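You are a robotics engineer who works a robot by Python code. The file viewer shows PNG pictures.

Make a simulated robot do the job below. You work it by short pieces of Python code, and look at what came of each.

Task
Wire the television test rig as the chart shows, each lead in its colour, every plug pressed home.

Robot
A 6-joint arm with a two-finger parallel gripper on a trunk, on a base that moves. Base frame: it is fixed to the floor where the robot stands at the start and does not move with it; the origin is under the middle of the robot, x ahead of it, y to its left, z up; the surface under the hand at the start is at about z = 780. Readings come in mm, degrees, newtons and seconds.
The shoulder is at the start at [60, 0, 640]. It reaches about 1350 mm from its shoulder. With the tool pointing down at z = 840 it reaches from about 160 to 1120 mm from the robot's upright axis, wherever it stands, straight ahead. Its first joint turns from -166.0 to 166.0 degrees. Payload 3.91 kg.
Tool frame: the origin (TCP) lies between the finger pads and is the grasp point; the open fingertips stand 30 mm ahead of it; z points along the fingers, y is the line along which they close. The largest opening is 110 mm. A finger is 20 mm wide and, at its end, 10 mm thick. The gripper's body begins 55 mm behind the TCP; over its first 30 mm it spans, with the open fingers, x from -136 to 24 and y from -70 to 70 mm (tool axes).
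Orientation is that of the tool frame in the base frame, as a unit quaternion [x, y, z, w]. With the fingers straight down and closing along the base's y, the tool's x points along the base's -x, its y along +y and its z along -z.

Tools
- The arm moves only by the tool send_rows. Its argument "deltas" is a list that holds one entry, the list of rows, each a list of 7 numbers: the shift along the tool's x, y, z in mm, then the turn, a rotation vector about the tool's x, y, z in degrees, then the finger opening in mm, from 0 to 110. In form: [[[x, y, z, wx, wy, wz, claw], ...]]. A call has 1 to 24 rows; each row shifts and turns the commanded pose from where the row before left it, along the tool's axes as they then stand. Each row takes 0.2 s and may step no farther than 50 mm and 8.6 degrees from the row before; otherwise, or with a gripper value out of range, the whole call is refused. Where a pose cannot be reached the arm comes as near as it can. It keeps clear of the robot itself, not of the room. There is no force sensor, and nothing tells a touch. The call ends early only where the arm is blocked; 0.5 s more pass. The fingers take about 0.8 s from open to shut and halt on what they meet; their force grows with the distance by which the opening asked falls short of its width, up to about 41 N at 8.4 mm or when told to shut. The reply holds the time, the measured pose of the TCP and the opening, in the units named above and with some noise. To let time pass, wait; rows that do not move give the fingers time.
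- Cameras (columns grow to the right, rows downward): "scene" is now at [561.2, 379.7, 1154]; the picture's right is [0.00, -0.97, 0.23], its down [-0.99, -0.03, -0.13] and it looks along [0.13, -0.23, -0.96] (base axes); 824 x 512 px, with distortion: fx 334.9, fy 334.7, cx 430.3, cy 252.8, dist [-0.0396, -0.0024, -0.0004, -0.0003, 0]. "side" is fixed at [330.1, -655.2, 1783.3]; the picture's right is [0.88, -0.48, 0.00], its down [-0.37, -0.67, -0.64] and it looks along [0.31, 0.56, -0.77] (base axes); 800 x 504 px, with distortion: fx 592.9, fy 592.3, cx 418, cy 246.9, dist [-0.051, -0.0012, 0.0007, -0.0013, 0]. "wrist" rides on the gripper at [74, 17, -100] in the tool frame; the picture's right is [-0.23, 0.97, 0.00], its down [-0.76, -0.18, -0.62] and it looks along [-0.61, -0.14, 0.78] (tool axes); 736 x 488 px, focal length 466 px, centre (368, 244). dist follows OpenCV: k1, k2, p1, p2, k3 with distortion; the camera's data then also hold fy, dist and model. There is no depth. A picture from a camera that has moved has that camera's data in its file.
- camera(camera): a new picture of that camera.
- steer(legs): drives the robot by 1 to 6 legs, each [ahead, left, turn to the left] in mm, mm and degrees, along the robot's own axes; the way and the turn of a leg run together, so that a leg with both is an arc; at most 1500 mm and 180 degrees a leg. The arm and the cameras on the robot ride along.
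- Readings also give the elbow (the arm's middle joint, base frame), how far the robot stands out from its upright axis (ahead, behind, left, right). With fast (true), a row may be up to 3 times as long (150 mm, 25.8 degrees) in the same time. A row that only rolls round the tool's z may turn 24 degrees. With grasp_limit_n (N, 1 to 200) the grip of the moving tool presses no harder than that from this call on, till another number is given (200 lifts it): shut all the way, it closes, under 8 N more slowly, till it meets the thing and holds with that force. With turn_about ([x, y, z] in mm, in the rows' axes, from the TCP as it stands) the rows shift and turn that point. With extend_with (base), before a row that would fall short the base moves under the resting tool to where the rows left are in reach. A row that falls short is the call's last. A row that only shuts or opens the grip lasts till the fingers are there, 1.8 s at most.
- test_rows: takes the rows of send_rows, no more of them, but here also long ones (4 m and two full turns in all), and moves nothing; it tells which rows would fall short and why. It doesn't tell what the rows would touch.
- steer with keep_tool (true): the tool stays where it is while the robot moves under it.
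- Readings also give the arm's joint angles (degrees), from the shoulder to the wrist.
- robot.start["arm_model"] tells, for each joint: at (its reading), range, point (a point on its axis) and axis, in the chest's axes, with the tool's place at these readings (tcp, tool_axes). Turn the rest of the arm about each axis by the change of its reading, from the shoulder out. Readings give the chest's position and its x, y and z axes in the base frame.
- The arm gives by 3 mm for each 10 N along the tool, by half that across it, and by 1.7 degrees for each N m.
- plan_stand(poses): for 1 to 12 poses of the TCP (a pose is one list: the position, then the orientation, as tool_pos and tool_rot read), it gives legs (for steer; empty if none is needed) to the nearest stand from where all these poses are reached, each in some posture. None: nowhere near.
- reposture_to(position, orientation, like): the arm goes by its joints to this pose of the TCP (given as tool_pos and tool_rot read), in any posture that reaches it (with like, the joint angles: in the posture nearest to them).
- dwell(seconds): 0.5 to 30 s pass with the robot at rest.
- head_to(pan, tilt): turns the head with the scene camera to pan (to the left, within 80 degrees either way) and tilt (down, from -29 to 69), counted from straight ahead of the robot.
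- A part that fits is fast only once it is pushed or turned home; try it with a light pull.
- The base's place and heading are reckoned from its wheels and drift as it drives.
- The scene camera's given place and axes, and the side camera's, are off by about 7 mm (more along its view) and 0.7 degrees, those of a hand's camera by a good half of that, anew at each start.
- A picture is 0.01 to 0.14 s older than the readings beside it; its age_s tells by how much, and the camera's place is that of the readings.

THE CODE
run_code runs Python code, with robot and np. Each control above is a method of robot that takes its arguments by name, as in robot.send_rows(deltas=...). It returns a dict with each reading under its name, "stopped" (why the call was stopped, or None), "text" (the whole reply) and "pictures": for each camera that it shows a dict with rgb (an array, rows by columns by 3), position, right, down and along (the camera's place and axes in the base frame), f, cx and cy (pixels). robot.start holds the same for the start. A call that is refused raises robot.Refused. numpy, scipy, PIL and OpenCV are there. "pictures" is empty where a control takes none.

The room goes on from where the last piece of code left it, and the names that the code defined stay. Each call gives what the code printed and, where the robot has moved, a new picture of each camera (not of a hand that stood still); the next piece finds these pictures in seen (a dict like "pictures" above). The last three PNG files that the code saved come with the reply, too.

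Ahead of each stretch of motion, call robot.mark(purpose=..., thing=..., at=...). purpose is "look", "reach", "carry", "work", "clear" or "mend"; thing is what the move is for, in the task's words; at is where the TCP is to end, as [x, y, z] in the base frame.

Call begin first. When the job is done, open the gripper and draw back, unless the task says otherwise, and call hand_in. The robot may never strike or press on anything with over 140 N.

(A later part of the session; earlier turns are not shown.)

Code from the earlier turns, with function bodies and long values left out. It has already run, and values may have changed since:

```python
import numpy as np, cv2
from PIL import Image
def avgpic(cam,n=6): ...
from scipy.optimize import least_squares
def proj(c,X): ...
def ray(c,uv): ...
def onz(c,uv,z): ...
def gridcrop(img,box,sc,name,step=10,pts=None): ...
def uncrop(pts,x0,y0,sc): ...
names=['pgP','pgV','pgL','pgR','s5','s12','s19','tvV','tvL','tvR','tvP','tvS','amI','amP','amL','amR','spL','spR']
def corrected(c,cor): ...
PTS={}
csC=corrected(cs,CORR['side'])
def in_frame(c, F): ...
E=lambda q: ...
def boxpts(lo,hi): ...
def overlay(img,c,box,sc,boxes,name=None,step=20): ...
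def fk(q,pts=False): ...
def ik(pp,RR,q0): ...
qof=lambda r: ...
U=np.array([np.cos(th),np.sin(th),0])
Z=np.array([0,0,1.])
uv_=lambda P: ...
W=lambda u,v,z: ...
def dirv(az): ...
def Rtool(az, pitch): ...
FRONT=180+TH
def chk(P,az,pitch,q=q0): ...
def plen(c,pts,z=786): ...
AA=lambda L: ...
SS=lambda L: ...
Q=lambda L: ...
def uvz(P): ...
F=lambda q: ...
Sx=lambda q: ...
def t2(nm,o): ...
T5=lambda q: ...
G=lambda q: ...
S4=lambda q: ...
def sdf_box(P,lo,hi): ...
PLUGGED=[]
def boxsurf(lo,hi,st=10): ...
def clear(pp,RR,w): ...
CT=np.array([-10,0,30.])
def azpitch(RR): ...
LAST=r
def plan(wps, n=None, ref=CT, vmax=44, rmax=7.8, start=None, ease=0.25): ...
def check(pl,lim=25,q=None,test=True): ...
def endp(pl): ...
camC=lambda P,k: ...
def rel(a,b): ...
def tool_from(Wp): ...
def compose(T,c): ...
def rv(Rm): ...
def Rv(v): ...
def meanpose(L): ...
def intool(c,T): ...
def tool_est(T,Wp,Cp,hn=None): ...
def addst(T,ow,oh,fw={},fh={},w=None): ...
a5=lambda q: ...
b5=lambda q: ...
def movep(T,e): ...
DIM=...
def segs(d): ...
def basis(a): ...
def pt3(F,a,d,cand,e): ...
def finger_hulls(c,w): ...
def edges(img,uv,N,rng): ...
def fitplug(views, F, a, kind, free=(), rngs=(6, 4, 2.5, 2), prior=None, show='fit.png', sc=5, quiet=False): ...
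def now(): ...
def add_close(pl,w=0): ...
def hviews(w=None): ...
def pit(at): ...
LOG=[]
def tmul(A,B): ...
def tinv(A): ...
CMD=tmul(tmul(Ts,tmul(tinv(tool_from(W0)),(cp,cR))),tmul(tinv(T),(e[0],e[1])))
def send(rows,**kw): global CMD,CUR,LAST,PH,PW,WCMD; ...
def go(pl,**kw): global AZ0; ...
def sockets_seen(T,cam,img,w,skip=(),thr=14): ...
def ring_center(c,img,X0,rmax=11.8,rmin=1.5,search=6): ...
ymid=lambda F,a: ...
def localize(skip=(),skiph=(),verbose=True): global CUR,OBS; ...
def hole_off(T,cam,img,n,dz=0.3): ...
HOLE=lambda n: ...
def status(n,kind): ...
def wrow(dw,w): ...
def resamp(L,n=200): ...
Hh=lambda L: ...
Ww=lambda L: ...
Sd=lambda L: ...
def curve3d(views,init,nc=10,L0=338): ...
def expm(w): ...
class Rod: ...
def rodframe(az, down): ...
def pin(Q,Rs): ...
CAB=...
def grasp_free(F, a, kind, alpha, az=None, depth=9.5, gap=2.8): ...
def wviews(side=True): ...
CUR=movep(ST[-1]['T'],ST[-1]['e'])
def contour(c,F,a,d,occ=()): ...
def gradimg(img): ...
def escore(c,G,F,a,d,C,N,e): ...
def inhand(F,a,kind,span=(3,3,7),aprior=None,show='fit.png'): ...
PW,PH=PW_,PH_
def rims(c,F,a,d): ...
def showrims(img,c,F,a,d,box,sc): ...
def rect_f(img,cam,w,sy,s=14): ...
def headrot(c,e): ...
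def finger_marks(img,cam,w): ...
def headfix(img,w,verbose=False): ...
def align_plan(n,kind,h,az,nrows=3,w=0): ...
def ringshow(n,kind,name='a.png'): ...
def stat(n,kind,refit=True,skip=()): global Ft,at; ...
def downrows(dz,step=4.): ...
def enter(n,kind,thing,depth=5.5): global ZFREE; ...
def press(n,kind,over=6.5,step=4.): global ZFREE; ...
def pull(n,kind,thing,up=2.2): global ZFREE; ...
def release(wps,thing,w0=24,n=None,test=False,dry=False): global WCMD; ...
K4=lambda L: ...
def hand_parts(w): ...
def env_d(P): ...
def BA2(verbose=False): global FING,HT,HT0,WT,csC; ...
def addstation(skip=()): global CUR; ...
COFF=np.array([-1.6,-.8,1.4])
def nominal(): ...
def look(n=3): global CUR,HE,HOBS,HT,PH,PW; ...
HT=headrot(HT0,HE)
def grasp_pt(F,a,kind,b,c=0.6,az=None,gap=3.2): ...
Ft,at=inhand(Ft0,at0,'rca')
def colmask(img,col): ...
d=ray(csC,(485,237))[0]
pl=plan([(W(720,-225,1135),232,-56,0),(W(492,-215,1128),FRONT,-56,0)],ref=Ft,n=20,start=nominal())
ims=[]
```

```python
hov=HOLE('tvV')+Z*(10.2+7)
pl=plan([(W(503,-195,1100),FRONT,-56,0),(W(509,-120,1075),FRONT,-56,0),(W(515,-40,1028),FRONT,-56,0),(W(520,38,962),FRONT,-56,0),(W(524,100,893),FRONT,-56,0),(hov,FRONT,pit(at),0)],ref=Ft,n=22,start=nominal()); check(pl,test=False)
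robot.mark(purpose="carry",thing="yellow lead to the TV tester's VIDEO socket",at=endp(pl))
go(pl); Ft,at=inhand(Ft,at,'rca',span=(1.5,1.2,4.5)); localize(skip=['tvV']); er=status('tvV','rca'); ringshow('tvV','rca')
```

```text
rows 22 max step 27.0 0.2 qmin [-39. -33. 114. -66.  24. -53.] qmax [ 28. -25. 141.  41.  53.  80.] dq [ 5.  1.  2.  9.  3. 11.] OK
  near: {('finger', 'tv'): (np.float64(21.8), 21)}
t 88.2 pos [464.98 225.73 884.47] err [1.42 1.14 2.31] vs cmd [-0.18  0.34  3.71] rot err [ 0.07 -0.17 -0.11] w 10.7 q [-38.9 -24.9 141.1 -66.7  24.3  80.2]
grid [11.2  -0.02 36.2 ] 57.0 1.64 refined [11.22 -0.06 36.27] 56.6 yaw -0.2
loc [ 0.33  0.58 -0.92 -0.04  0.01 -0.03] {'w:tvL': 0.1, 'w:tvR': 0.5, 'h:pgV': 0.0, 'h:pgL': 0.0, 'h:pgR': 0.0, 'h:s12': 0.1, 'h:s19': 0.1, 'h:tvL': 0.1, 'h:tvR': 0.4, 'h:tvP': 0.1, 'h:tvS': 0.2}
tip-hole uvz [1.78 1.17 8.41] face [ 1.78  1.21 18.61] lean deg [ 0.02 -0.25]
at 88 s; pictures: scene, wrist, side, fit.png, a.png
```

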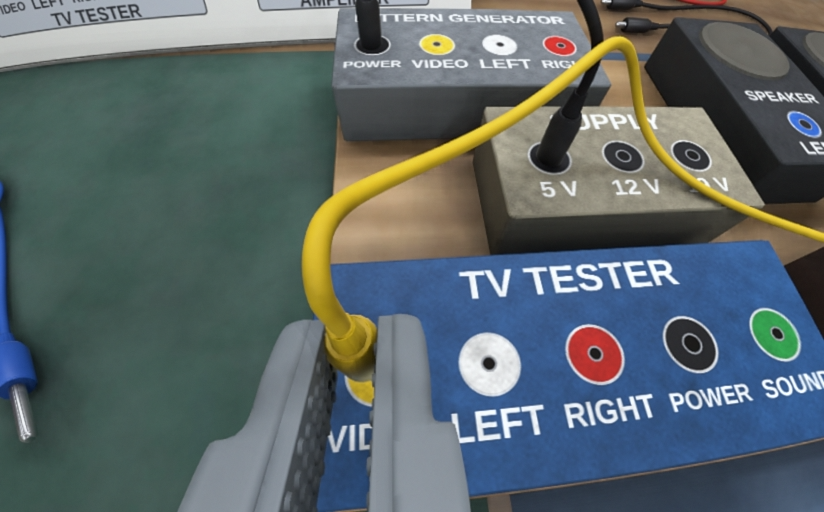

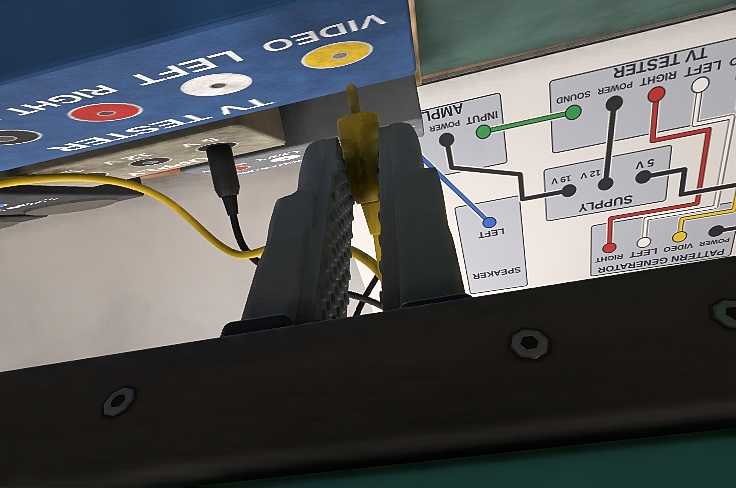

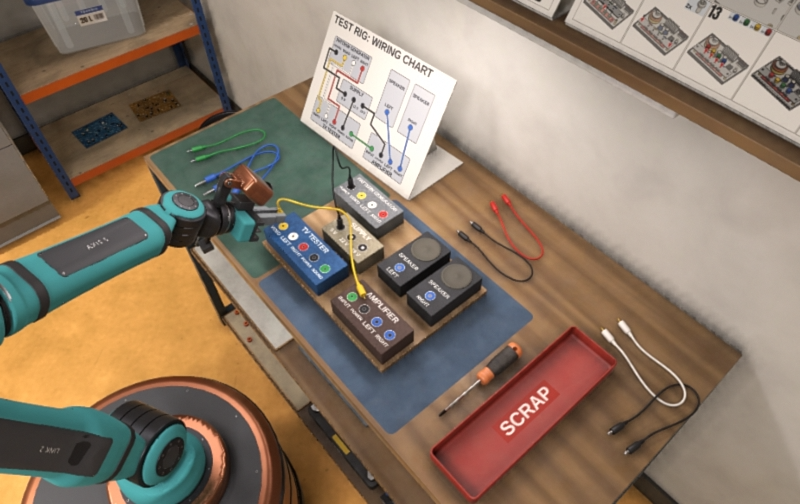

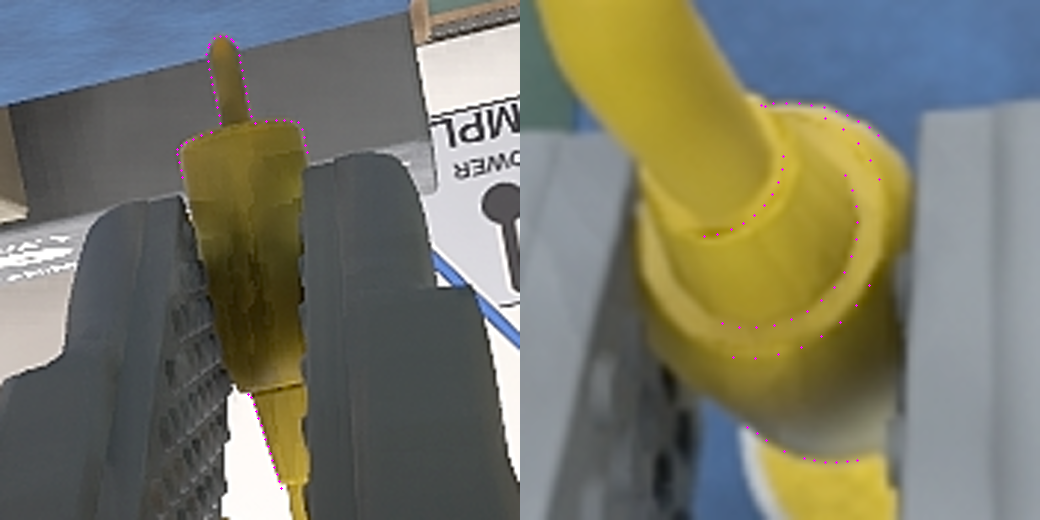

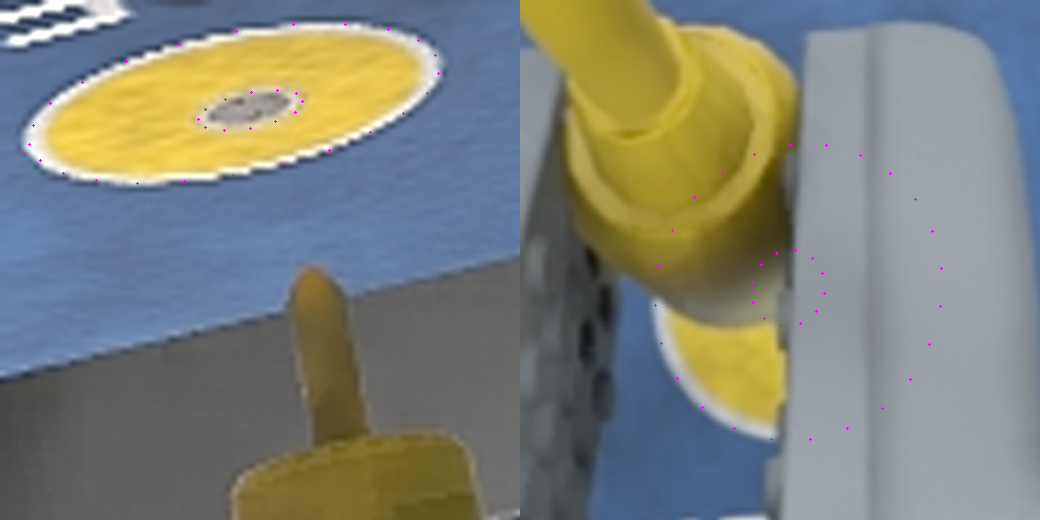

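```python
def settle(n,kind,h=2.2,tol=.8,skip=()):
    for i in range(3):
        er=status(n,kind)
        if np.hypot(*er[:2])<tol: return True
        dz=min(h-er[2],0); send([wrow([-er[0]*.6,-er[1]*.6,dz*.5],0),wrow([-er[0]*.4,-er[1]*.4,dz*.5],0)])
        look(); localize(skip=[n]+list(skip),verbose=False); h-=.5
    return np.hypot(*status(n,kind)[:2])<1.1
def plug_in(n,kind,what,sock,depth=5.5):
    ok=settle(n,kind) and enter(n,kind,f"press the {what} plug into {sock}",depth) and press(n,kind) and pull(n,kind,f"light pull on the {what} plug in {sock}")
    print('HOME' if ok else 'NOT HOME'); ringshow(n,kind); return ok
ok=plug_in('tvV','rca','yellow',"the TV tester's VIDEO socket")
```

```text
tip-hole uvz [1.78 1.17 8.41] face [ 1.78  1.21 18.61] lean deg [ 0.02 -0.25]
tip-hole uvz [-1.72 -0.84  1.18] face [-1.73 -0.8  11.38] lean deg [ 0.05 -0.25]
tip-hole uvz [-0.2   0.3   0.93] face [-0.2   0.34 11.13] lean deg [ 0.02 -0.23]
tip-hole uvz [-0.2   0.3   0.93] face [-0.2   0.34 11.13] lean deg [ 0.02 -0.23]
grid [11.16 -0.06 35.9 ] 57.1 1.61 refined [11.39 -0.07 36.13] 57.0 yaw -0.4
tip-hole uvz [ 0.14 -0.03 -3.74] face [0.13 0.06 6.46] lean deg [ 0.05 -0.48]
  give 1.8
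grid [10.97 -0.06 35.86] 57.0 1.4 refined [10.98 -0.27 35.85] 56.7 yaw -0.8
tip-hole uvz [ 0.17 -0.36 -9.59] face [ 0.   -0.21  0.61] lean deg [ 0.94 -0.8 ]
  give 7.1
NOT HOME
at 92 s; pictures: scene, wrist, side, fit.png, a.png
```

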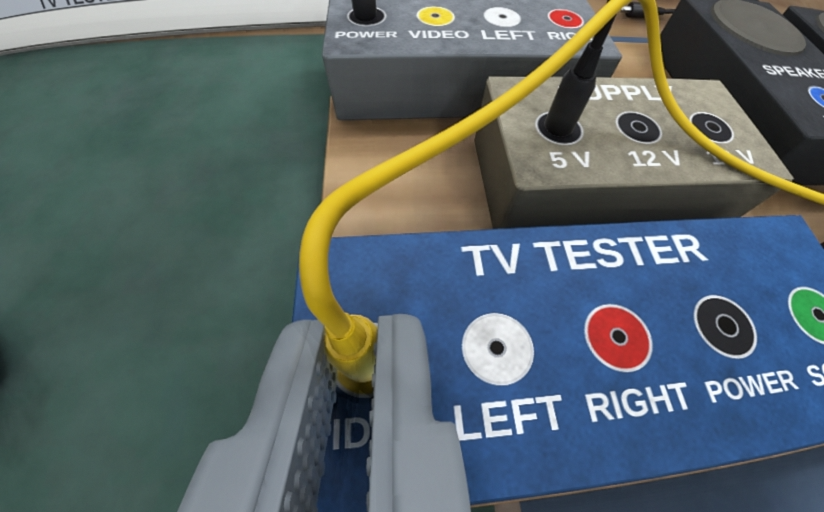

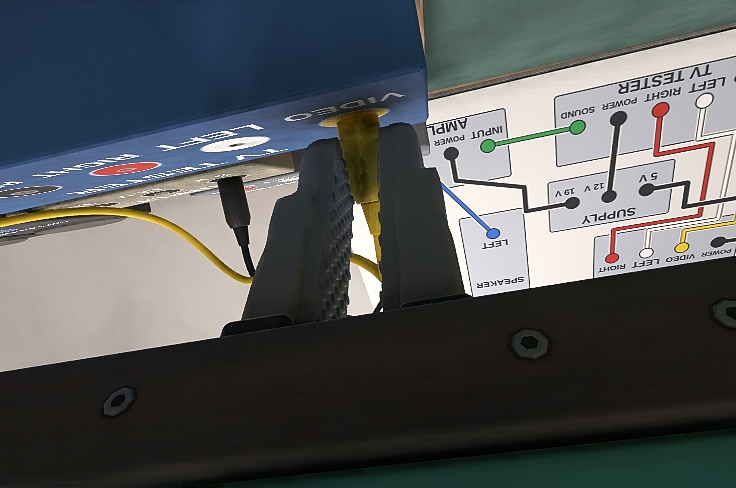

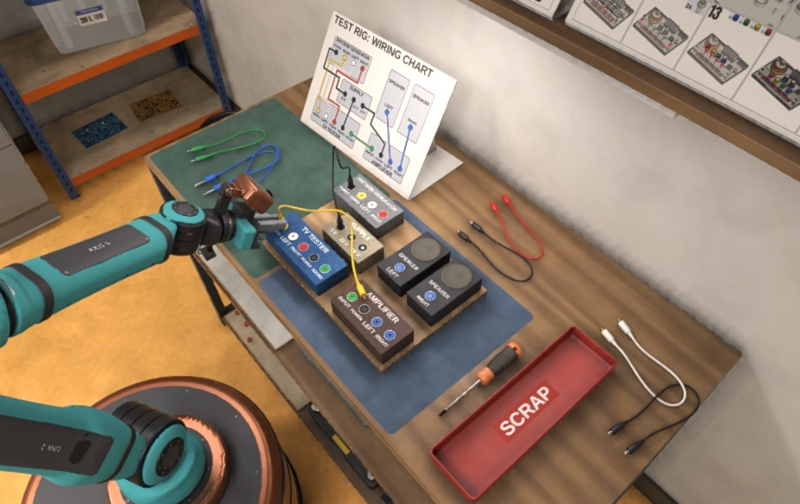

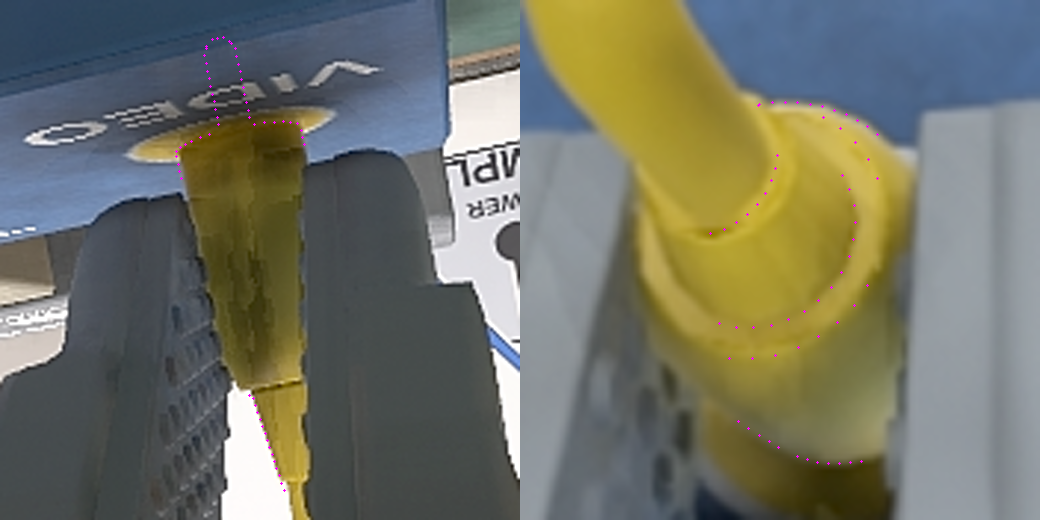

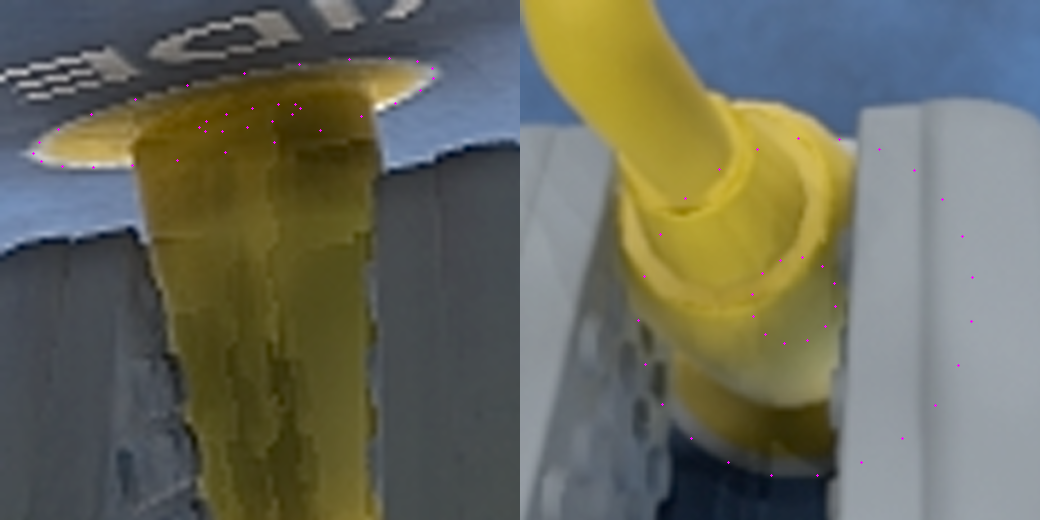

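```python
Ft,at=np.array([11.22,-.06,36.27]),np.array([np.sin(np.radians(56.6)),0,np.cos(np.radians(56.6))])
status('tvV','rca')
def stat(n,kind,refit=True,skip=()):
    look(); localize(skip=[n]+list(skip),verbose=False)
    if refit:
        F1,a1,_=fitplug(hviews(),Ft,at,kind,rngs=(2.5,1.8),prior=ymid,quiet=True); print('  grip shift',(F1-Ft).round(1),'turn',round(pit(a1)-pit(at),1))
    er=status(n,kind); return er,er[2]+DIM[kind]['lp']
def settle(n,kind,h=3.,tol=.8,skip=()):
    for i in range(3):
        er=status(n,kind)
        if np.hypot(*er[:2])<tol and (i>0 or er[2]<5.5): return True
        g=.5 if i==0 else 1.
        dz=min(h-er[2],0); send([wrow([-er[0]*.6*g,-er[1]*.6*g,dz*.5],0),wrow([-er[0]*.4*g,-er[1]*.4*g,dz*.5],0)])
        look(); localize(skip=[n]+list(skip),verbose=False); h-=.7; tol=1.3
    return np.hypot(*status(n,kind)[:2])<1.3
print(pull('tvV','rca',"light pull on the yellow plug in the TV tester's VIDEO socket"))
PS=avgpic('side',5); gridcrop(PS['rgb'],(320,240,400,320),8,'a.png',10)
```

```text
tip-hole uvz [  0.43   0.   -10.01] face [ 0.23 -0.01  0.19] lean deg [1.09 0.04]
  grip shift [ 0.1 -0.  -0. ] turn -0.1
tip-hole uvz [ 0.21  0.04 -9.78] face [0.27 0.03 0.42] lean deg [-0.31  0.09]
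  give -1.8
True
at 93 s; pictures: scene, wrist, side, fit.png, a.png
```

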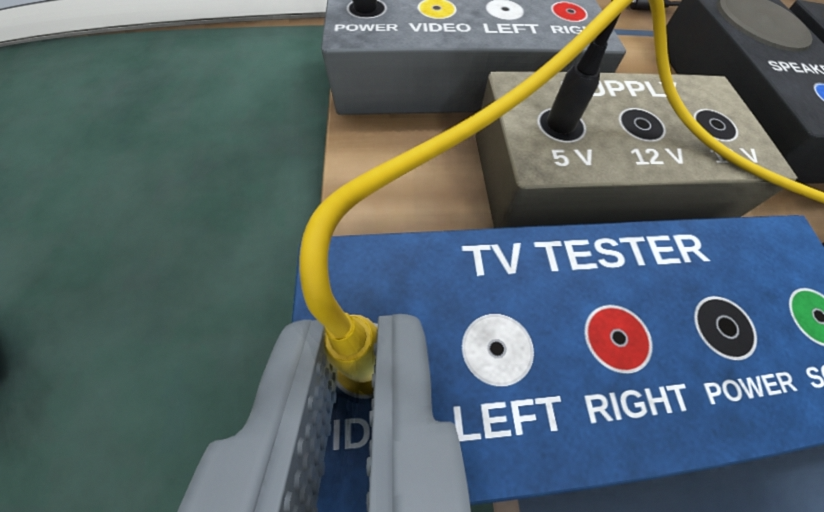

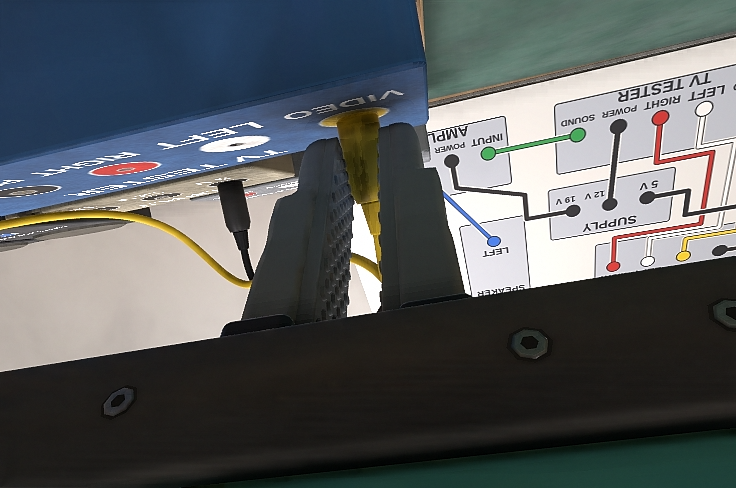

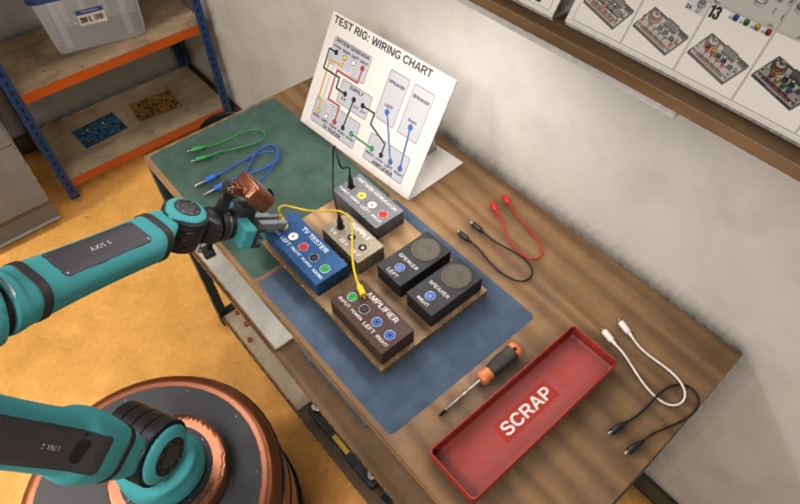

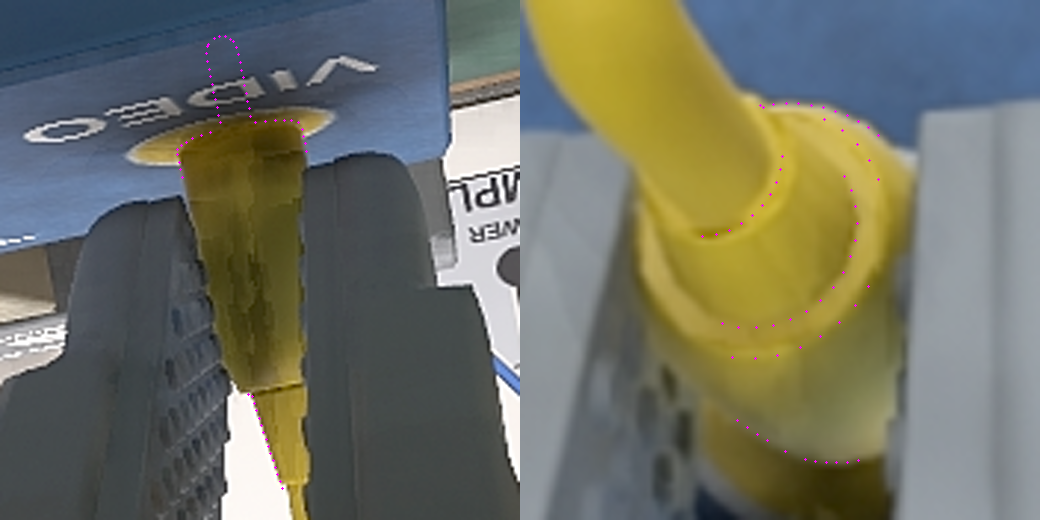

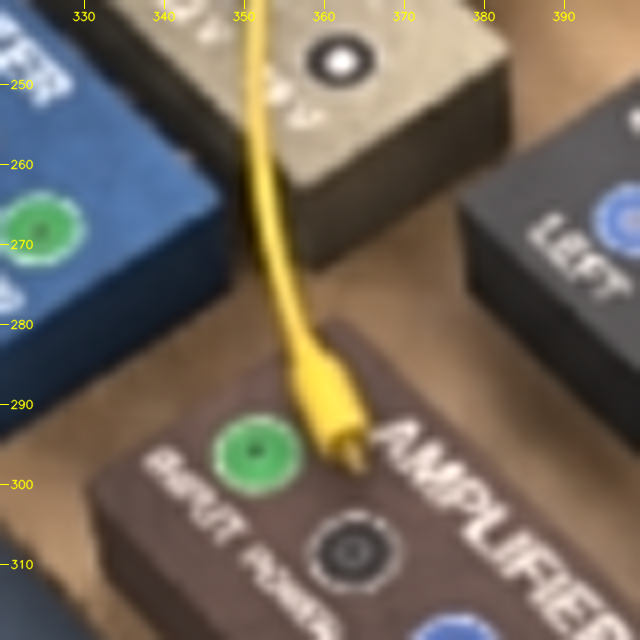

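```python
PLUGGED.append('tvV')
Pq=onz(csC,uncrop([(352,462),(343,440),(305,345)],320,240,8),842); a_=(Pq[0]-Pq[2])/np.linalg.norm(Pq[0]-Pq[2])
Fy,ay,_=fitplug([(csC,PS['rgb'],[])],Pq[1],a_,'rca',rngs=(2,2),prior=lambda F,a:[(F[2]-842)/.1,a[2]/.005],show=None); print(uv_(Fy),np.degrees(np.arctan2(ay[1],ay[0])))
CAB['yellow']=resamp([PTS['tvV']+36*Z,W(535,115,895),W(565,75,900),W(595,25,885),W(585,-15,855),W(570,-60,842),Fy-36*ay],60)
CAB['black1']=resamp([PTS['s5']+36*Z,W(615,55,905),W(630,100,925),W(640,150,950),W(650,140,975),W(650,115,940),W(690,125,905),PTS['pgP']+36*Z],60)
AZ0=270; C,az,Ft0,at0=grasp_pt(Fy,ay,'rca',35,az=274); AZ0=FRONT
Rm=Rtool(az,35); print({k:round(v,1) for k,v in clear(C-Rm@CT,Rm,30).items() if v<25})
P0=CUR[0]+CUR[1]@CT
pl=release([(P0-42*U+25*Z,FRONT,-54,30),(W(470,40,935),205,-36,32),(W(505,-85,935),245,5,32),(C+Z*42,az,35,32)],"",n=23,dry=True)
```

```text
fit F [558.35 -22.81 842.  ] axis [-0.1  -0.99  0.  ] n [22] med res px 0.12 {}
[ 541.13 -139.48  842.  ] -96.01859870251828
{('finger', 'am'): np.float64(0.6), ('finger', 'cab_yellow'): np.float64(12.8), ('head', 'su'): np.float64(15.3), ('head', 'tv'): np.float64(11.7), ('head', 'plug_s5'): np.float64(5.7), ('head', 'cab_black1'): np.float64(14.7), ('head', 'cab_yellow'): np.float64(-0.2), ('bracket', 'cab_black1'): np.float64(24.9), ('bracket', 'cab_yellow'): np.float64(1.8)}
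rows 24 max step 35.4 7.5 qmin [-42. -33. 113. -71.  23. -69.] qmax [ -2.  -6. 143.  13.  83.  85.] dq [ 9.  3.  3. 23.  8. 28.] OK
  near: {('finger', 'plug_tvV'): (np.float64(2.2), 2), ('finger', 'tv'): (np.float64(5.0), 0), ('finger', 'cab_yellow'): (np.float64(11.5), 1)}
at 93 s; pictures: none, as the robot has not moved
```

```python
AZ0=270; C,az,Ft0,at0=grasp_pt(Fy,ay,'rca',35,az=279); AZ0=FRONT
pl=release([(P0-42*U+25*Z,FRONT,-54,30),(W(470,40,935),206,-36,32),(W(505,-85,935),248,5,32),(C+Z*42,az,35,32)],"",n=23,dry=True)
robot.mark(purpose="reach",thing="yellow lead, second plug",at=endp(pl))
go(pl); localize(skip=['amI'])
Fy,ay,d=fitplug(wviews(),Fy,ay,'rca',rngs=(9,6,4,2.5,2)); print(uv_(Fy),np.degrees(np.arctan2(ay[1],ay[0])))
```

```text
rows 24 max step 35.1 7.7 qmin [-42. -33. 113. -71.  23. -73.] qmax [ -2.  -7. 143.  14.  83.  85.] dq [ 9.  3.  3. 23.  8. 29.] OK
  near: {('finger', 'plug_tvV'): (np.float64(2.4), 2), ('finger', 'tv'): (np.float64(5.0), 0), ('finger', 'cab_yellow'): (np.float64(11.5), 0)}
t 98.1 pos [558.42   8.05 909.12] err [0.03 2.5  0.71] vs cmd [-1.31  2.29  0.09] rot err [ 0.11 -0.19 -0.14] w 31.9 q [-14.4  -7.8 118.9 -36.1  75.6 -72.9]
loc [ 0.23 -0.15  0.27  0.09  0.18 -0.01] {'w:amP': 1.2, 'w:spL': 0.9, 'h:amL': 0.4, 'h:spL': 0.2, 'h:spR': 0.2}
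fit F [558.13 -24.31 842.51] axis [-0.11 -0.99  0.07] n [106, 147] med res px 0.24 {}
[ 540.6  -140.9   842.51] -96.2627284970136
at 98 s; pictures: scene, wrist, side, fit.png
```

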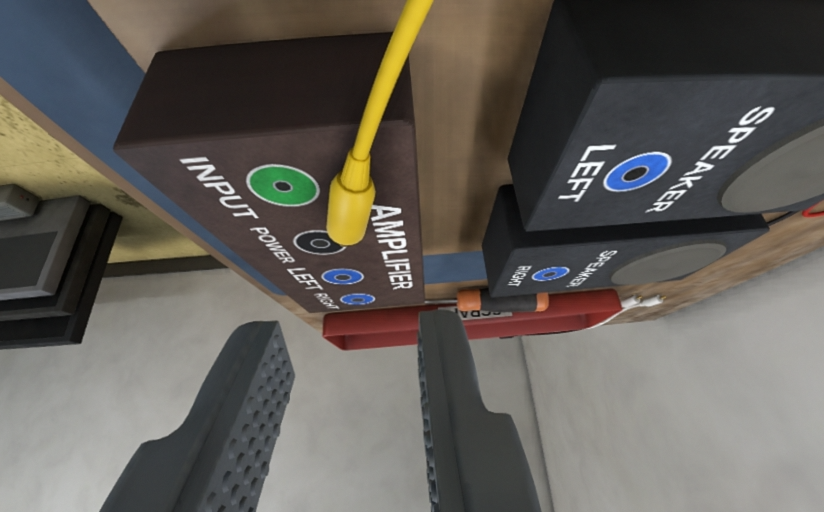

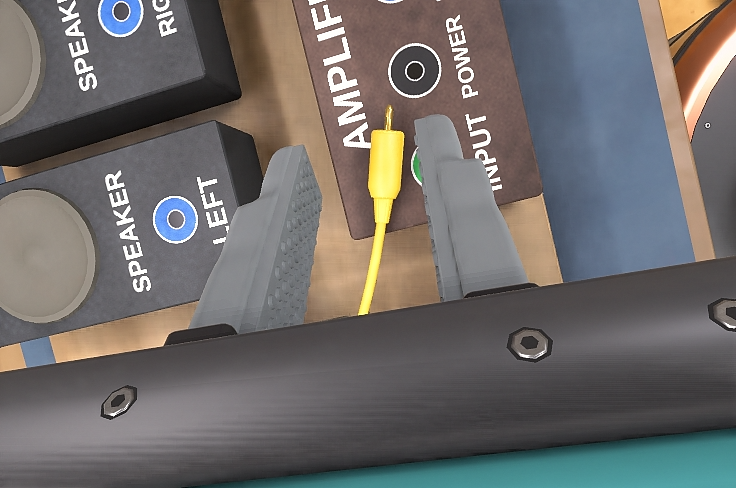

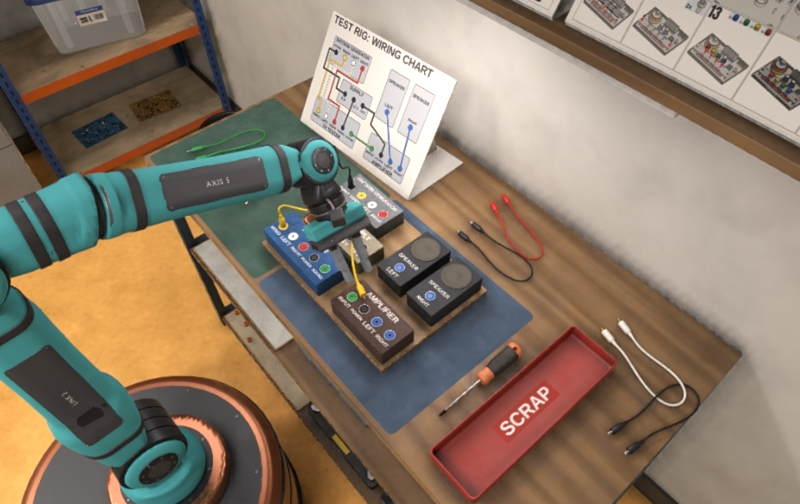

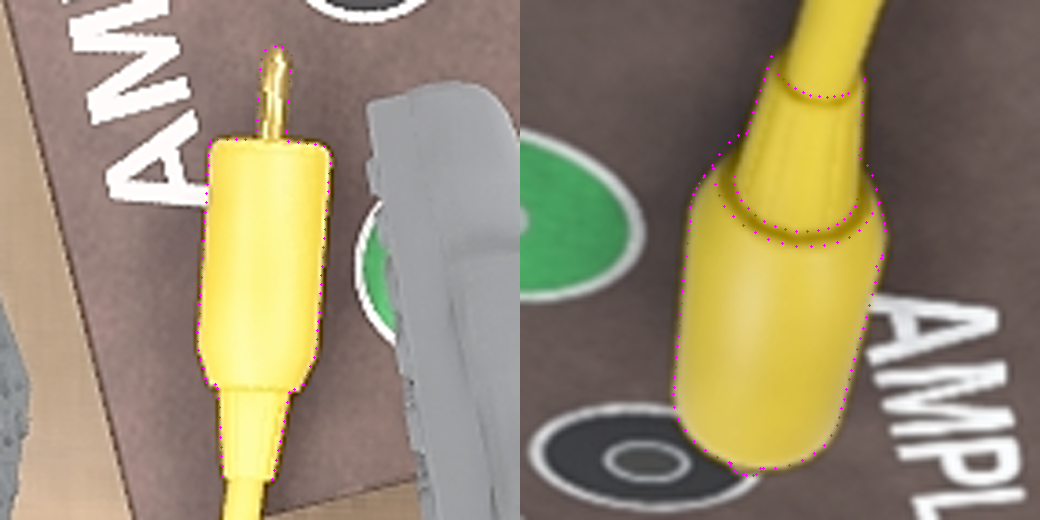

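```python
def settled(g=.65):
    dev=LOG[-1][2][0]-(CMD[0]+COFF); return CUR[0]-g*dev,CUR[1]
def take(F,a,kind,b,thing,az=None,w=28,c=.4,gap=3.4,n=6):
    global Ft,at
    C,az,Ft0,at0=grasp_pt(F,a,kind,b,az=az,c=c,gap=gap)
    pl=add_close(plan([(C,az,b,w)],n=n,start=settled())); check(pl,test=False)
    robot.mark(purpose="reach",thing=thing,at=endp(pl)); go(pl)
    al=np.radians(90-b)+np.arcsin(a[2]); at0=np.array([np.sin(al),0,np.cos(al)])
    Ft,at=inhand(Ft0,at0,kind,span=(3.5,3,6)); print('expected',Ft0,'corner gap',round((Ft-np.array([10,0,30]))@at,1))
take(Fy,ay,'rca',36.5,"yellow lead, second plug",az=277,w=29)
```

```text
rows 7 max step 9.8 0.5 qmin [-15.  -7. 119. -38.  73. -73.] qmax [-14.  -5. 122. -36.  76. -68.] dq [0. 0. 1. 0. 1. 1.] OK
  near: {('head', 'cab_yellow'): (np.float64(-0.6), 6), ('finger', 'am'): (np.float64(0.1), 5), ('bracket', 'cab_yellow'): (np.float64(2.7), 6), ('finger', 'cab_yellow'): (np.float64(7.9), 6), ('head', 'tv'): (np.float64(8.7), 5), ('head', 'plug_s5'): (np.float64(11.8), 6), ('head', 'su'): (np.float64(12.9), 5), ('head', 'cab_black1'): (np.float64(19.1), 4)}
head fix doubtful [-0.2 -0.1] -0.3899999999999957
t 100.2 pos [557.35   6.33 866.91] err [-1.17  1.58  1.23] vs cmd [-2.61  1.89  2.44] rot err [ 0.06 -0.13  0.38] w 10.7 q [-14.8  -6.  122.3 -38.1  73.1 -68. ]
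grid [11.5   0.   39.21] 56.3 1.57 refined [11.47  0.42 39.26] 56.3 yaw 0.8
expected [ 9.29  0.   36.68] corner gap 6.4
at 100 s; pictures: scene, wrist, side, fit.png
```

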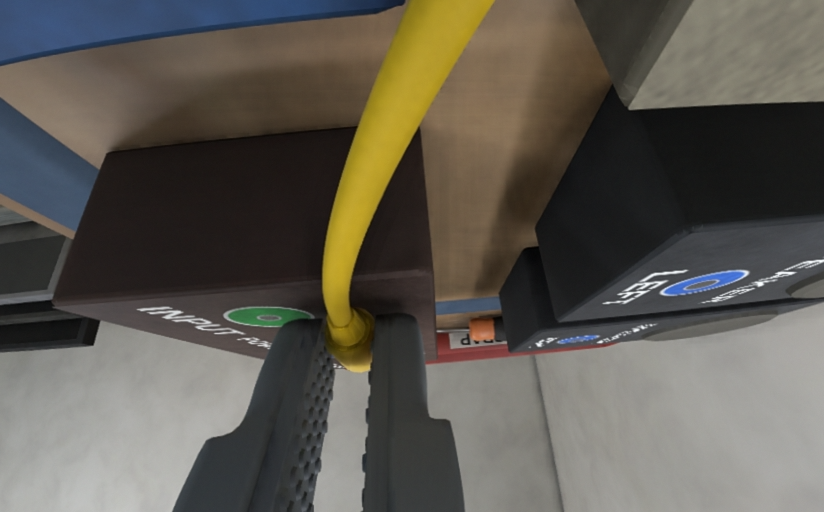

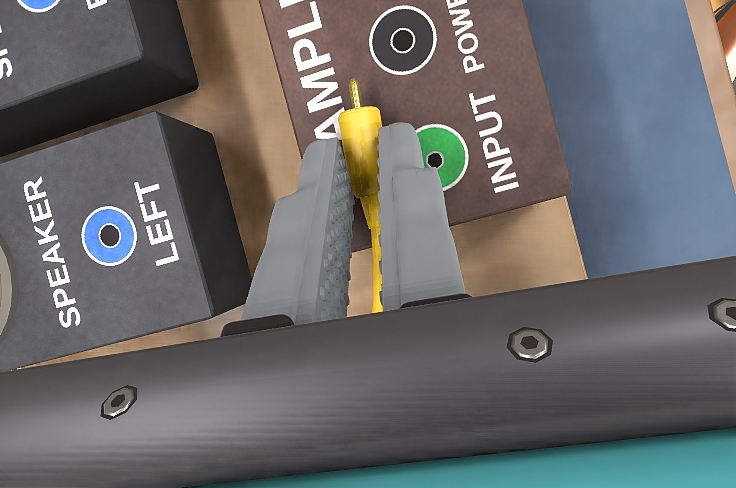

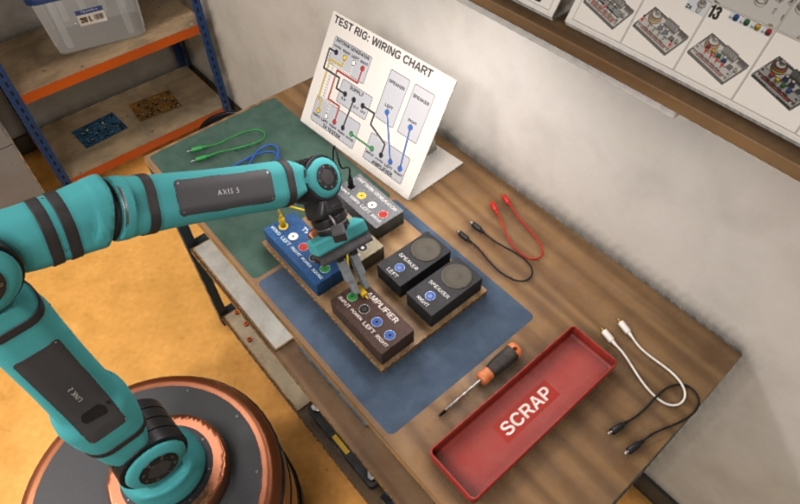

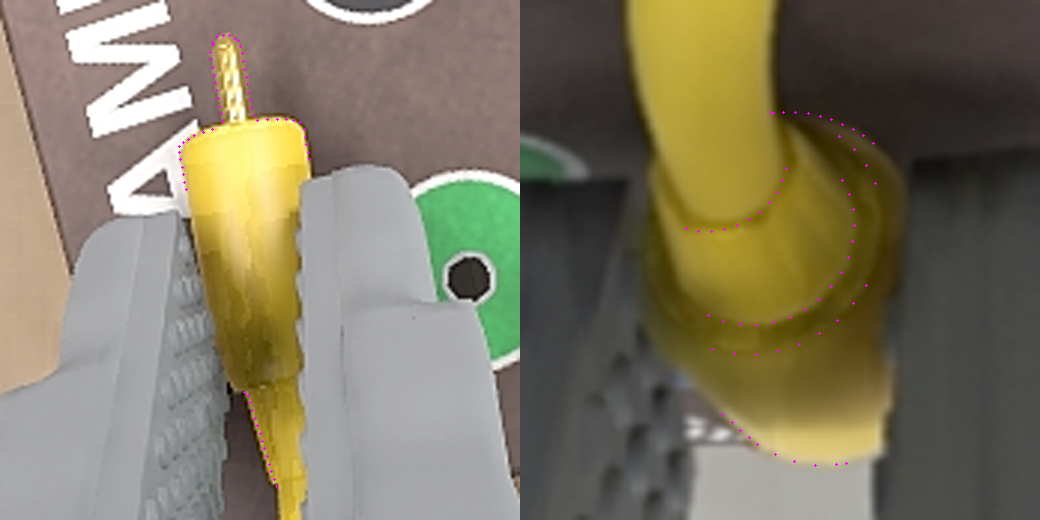

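```python
del CAB['yellow']
def hover_check(n,kind,skip=()):
    global Ft,at
    Ft,at=inhand(Ft,at,kind,span=(1.5,1.5,6)); localize(skip=[n]+list(skip)); status(n,kind); ringshow(n,kind)
azI=280; hov=HOLE('pgV')+Z*(10.2+7)
pl=plan([(W(545,-128,890),277,18,0),(W(570,-70,965),278,-22,0),(W(630,30,1000),279,-50,0),(W(697,78,945),azI,pit(at),0),(W(707,84,890),azI,pit(at),0),(hov,azI,pit(at),0)],ref=Ft,n=24,start=nominal()); check(pl,test=False)
e=pl['poses'][-1]; print({k:round(v,1) for k,v in clear(e[0]-20*Z,e[1],11).items() if v<25})
robot.mark(purpose="carry",thing="yellow lead to the pattern generator's VIDEO socket",at=endp(pl))
go(pl); hover_check('pgV','rca')
```

```text
rows 24 max step 37.6 6.7 qmin [ -15.   -9.  103.  -38.   73. -117.] qmax [  4.  10. 122.  57.  90. -68.] dq [2. 3. 2. 7. 2. 5.] OK
  near: {('finger', 'am'): (np.float64(2.6), 0), ('head', 'tv'): (np.float64(12.0), 0), ('head', 'plug_s5'): (np.float64(12.9), 0), ('head', 'su'): (np.float64(16.4), 0), ('head', 'cab_black1'): (np.float64(20.2), 0), ('wcam', 'su'): (np.float64(22.6), 23), ('wcam', 'sl'): (np.float64(23.3), 23), ('finger', 'pg'): (np.float64(23.7), 23)}
{('finger', 'pg'): np.float64(3.7), ('wcam', 'su'): np.float64(12.4), ('wcam', 'sl'): np.float64(6.9)}
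t 105.4 pos [679.98 204.93 884.85] err [-0.15  0.04  0.67] vs cmd [-1.75 -0.76  2.07] rot err [ 0.13 -0.   -0.01] w 10.7 q [  -3.2    9.4  108.7   57.1   79.9 -117.4]
grid [11.58  0.42 39.54] 56.8 1.7 refined [11.53  0.34 39.44] 56.6 yaw 1.0
loc [0. 0. 0. 0. 0. 0.] {}
tip-hole uvz [-0.19  0.22  7.58] face [-0.03  0.25 17.78] lean deg [-0.94 -0.19]
at 105 s; pictures: scene, wrist, side, fit.png, a.png
```

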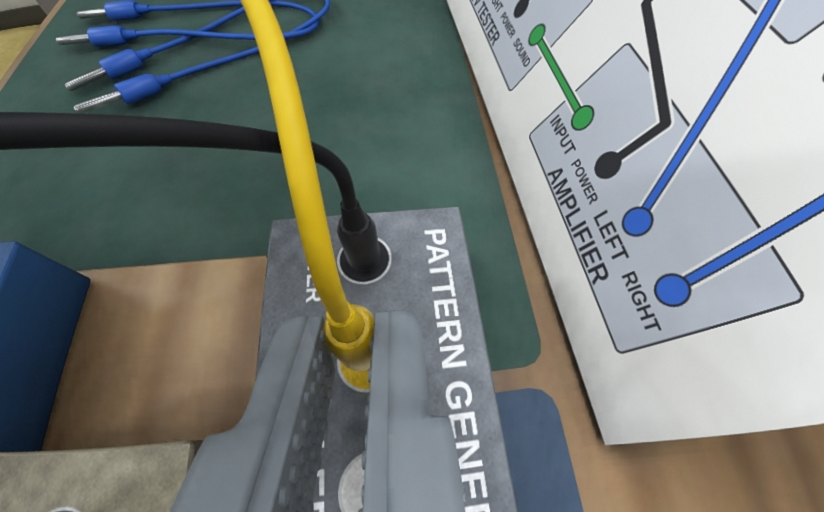

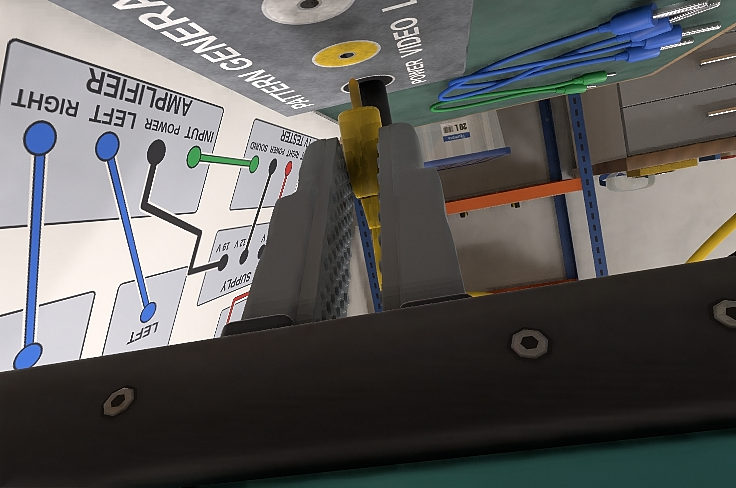

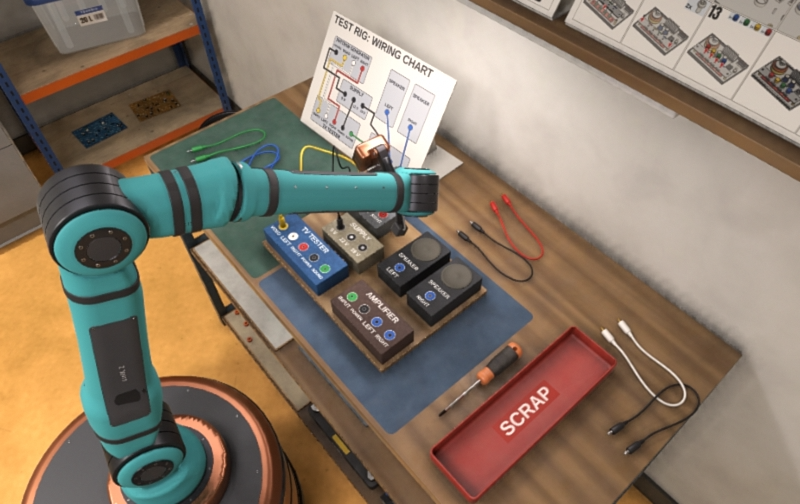

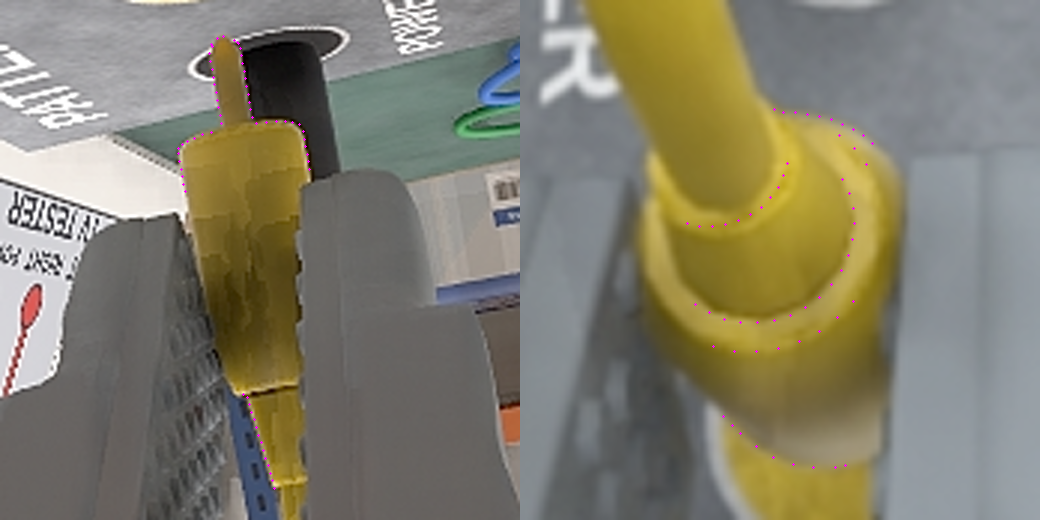

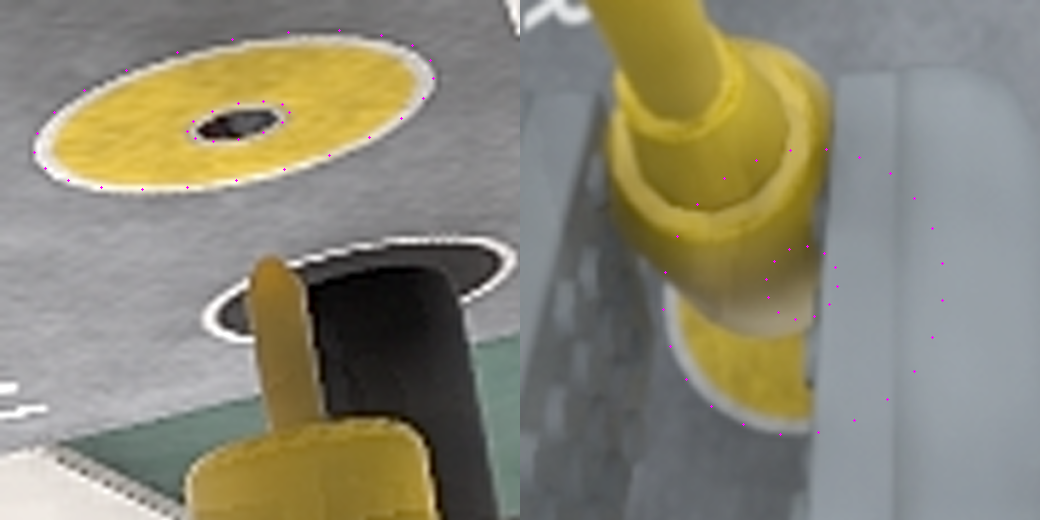

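```python
KIND={n:('dc' if n in('pgP','s5','s12','s19','tvP','amP') else 'mini' if n in('tvS','amI') else 'jack' if n in('amL','amR','spL','spR') else 'rca') for n in names}
HELD=None; ROUT=10.95
def plug_hull(c,F,a,kind,ext=25):
    d=DIM[kind]; e1,e2=basis(a); an=np.linspace(0,6.28,12)
    return cv2.convexHull(proj(c,np.array([F+a*s+r*(np.cos(t)*e1+np.sin(t)*e2) for s,r in((0,d['r']),(-d['l1'],d['r']),(-d['l3'],d['r4'])) for t in an])).astype(np.float32))
def ring_edges(T,cam,img,w,rng,held):
    c=compose(T,cam); H=finger_hulls(cam,w)
    if held: H=H+[plug_hull(cam,Ft,at,held)]
    for n in PLUGGED:
        if (PTS[n]-c['c'])@c['R'][:,2]>40: H=H+[plug_hull(c,HOLE(n),-Z,KIND[n])]
    an=np.radians(np.arange(0,360,10)); D=np.c_[np.cos(an),np.sin(an),0*an]; XX=[];UV=[];NN=[];TG=[]
    for n in names:
        dv=PTS[n]-c['c']; dist=np.linalg.norm(dv)
        if dv@c['R'][:,2]<.5*dist or -dv[2]/dist<.14 or dist>330: continue
        X=PTS[n]+ROUT*D; uv=proj(c,X); tg=np.roll(uv,-1,0)-np.roll(uv,1,0); N=np.c_[tg[:,1],-tg[:,0]]; N/=np.linalg.norm(N,axis=1)[:,None]; N*=np.sign(((uv-uv.mean(0))*N).sum(1))[:,None]
        for x,q,nn in zip(X,uv,N):
            if q.min()<6 or q[0]>img.shape[1]-7 or q[1]>img.shape[0]-7 or (cam is WT and q[1]>362-q[0]*.155): continue
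            if any(cv2.pointPolygonTest(h,tuple(map(float,q)),True)>-3 for h in H): continue
            XX.append(x);UV.append(q);NN.append(nn);TG.append(n)
    if not XX: return None
    XX,UV,NN=map(np.array,(XX,UV,NN)); t=np.arange(-rng-1.5,rng+1.51,.25); P=UV[:,None]+NN[:,None]*t[None,:,None]
    f=img.min(2).astype(np.float32); S=cv2.remap(f,P[...,0].astype(np.float32),P[...,1].astype(np.float32),cv2.INTER_CUBIC)
    g=(S[:,:-6]-S[:,6:]); tt=t[3:-3]; k=(g*np.exp(-.5*(tt/rng)**2)).argmax(1); off=[]
    for gi,ki in zip(g,k):
        sl=slice(max(ki-4,0),ki+5); ww=np.maximum(gi[sl]-.5*gi[ki],0)+1e-9; off.append((ww*tt[sl]).sum()/ww.sum())
    st=g[np.arange(len(k)),k]; ok=st>14
    return XX[ok],(UV+NN*np.array(off)[:,None])[ok],NN[ok],np.array(TG)[ok]
def localize(skip=(),skiph=(),verbose=True,held=None):
    global CUR,OBS
    held=held or HELD; w=LAST['width']; T0=CUR; e=np.zeros(6); OBS=(T0,{},{})
    for rng in (7,4,2.5,1.8):
        data=[(cam,ring_edges(movep(T0,e),cam,P['rgb'],w,rng,held)) for cam,P in((WT,PW),(HT,PH))]; data=[(c,d) for c,d in data if d is not None and len(d[0])]
        if not data: print('no rings seen'); return
        cen=[np.array([PTS[n] for n in d[3]]) for c,d in data]
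        def res(x):
            T=movep(T0,x[:6]); o=[]
            for i,((c,(X,tg,N,nm)),cn) in enumerate(zip(data,cen)): o.append((((proj(compose(T,c),X)-tg)*N).sum(1)+x[6+i])/.7)
            return np.concatenate(o+[x[:6]/np.array([1.2,1.2,1.2,.2,.2,.2]),x[6:]/.4])
        o=least_squares(res,np.r_[e,np.zeros(len(data))],loss='cauchy',f_scale=max(1,rng/2)); e=o.x[:6]
    CUR=movep(T0,e); r=np.abs(o.fun[:-6-len(data)])*.7
    if verbose: print('loc',e,'pts',[len(d[0]) for c,d in data],'med px',np.median(r).round(2),'inl',(r<.7).mean().round(2),'bias',o.x[6:],sorted({str(n) for c,d in data for n in d[3]}))
HELD='rca'; localize(); status('pgV','rca'); ringshow('pgV','rca')
```

```text
loc [ 0.08 -0.37 -0.25  0.17  0.    0.28] pts [77, 38] med px 0.23 inl 0.9 bias [-0.35 -0.72] ['pgL', 'pgP', 'pgV']
tip-hole uvz [-0.3  -0.04  7.41] face [-0.14 -0.03 17.6 ] lean deg [-0.91 -0.02]
at 105 s; pictures: a.png
```

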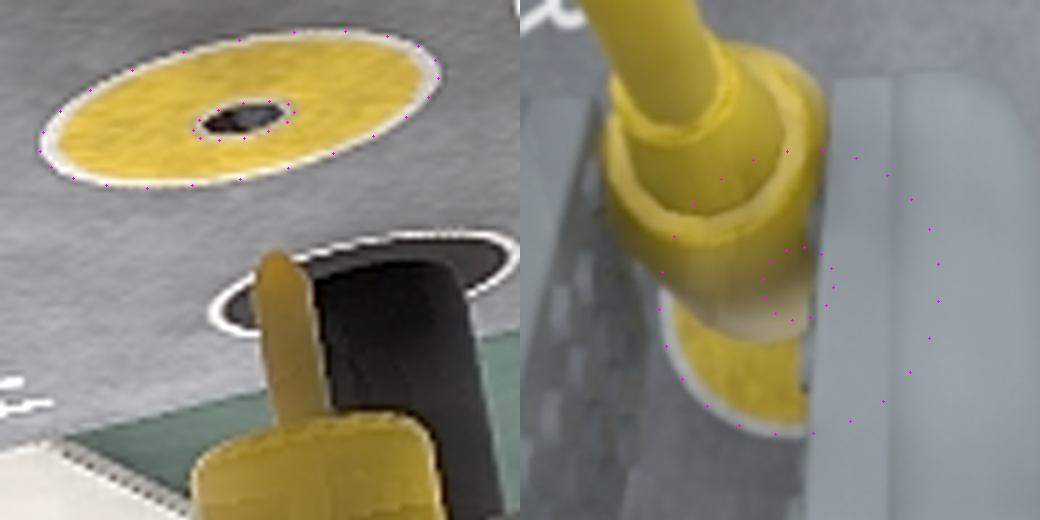

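```python
ROUT=10.82
def stat(n,kind,refit=True,skip=()):
    look(); localize(verbose=False)
    F1,a1,_=fitplug(hviews(),Ft,at,kind,rngs=(2.5,1.8),prior=ymid,quiet=True,show=None); print('  grip shift',(F1-Ft).round(1),'turn',round(pit(a1)-pit(at),1))
    er=status(n,kind); return er,er[2]+DIM[kind]['lp']
def press(n,kind,over=6.5,step=4.):
    global ZFREE
    send(downrows(-(ZFREE+over),step)); ZFREE=-over
    er,f=stat(n,kind); print('  give',round(f-ZFREE,1)); return f<0.75
def pull(n,kind,thing,up=2.2):
    global ZFREE
    robot.mark(purpose="work",thing=thing,at=[float(v) for v in CUR[0]])
    send(downrows(up-ZFREE,4.6)); ZFREE=up
    er,f=stat(n,kind); print('  give',round(f-ZFREE,1)); return f<0.9
ok=plug_in('pgV','rca','yellow',"the pattern generator's VIDEO socket")
```

```text
tip-hole uvz [-0.3  -0.04  7.41] face [-0.14 -0.03 17.6 ] lean deg [-0.91 -0.02]
tip-hole uvz [-0.4   0.95  2.66] face [-0.22  0.95 12.86] lean deg [-0.96 -0.  ]
tip-hole uvz [-0.4   0.95  2.66] face [-0.22  0.95 12.86] lean deg [-0.96 -0.  ]
  grip shift [-0.1  0.1 -0.1] turn 0.1
tip-hole uvz [ 0.12  0.1  -3.72] face [0.31 0.05 6.47] lean deg [-1.07  0.3 ]
  give 1.8
  grip shift [ 0.   0.1 -0.1] turn 0.0
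tip-hole uvz [ 0.08  0.17 -9.93] face [0.26 0.04 0.27] lean deg [-0.99  0.7 ]
  give 6.8
  grip shift [-0.   0.2 -0.2] turn 0.1
tip-hole uvz [ 0.07  0.12 -9.9 ] face [0.3  0.12 0.29] lean deg [-1.31  0.03]
  give -1.9
HOME
at 109 s; pictures: scene, wrist, side, a.png
```

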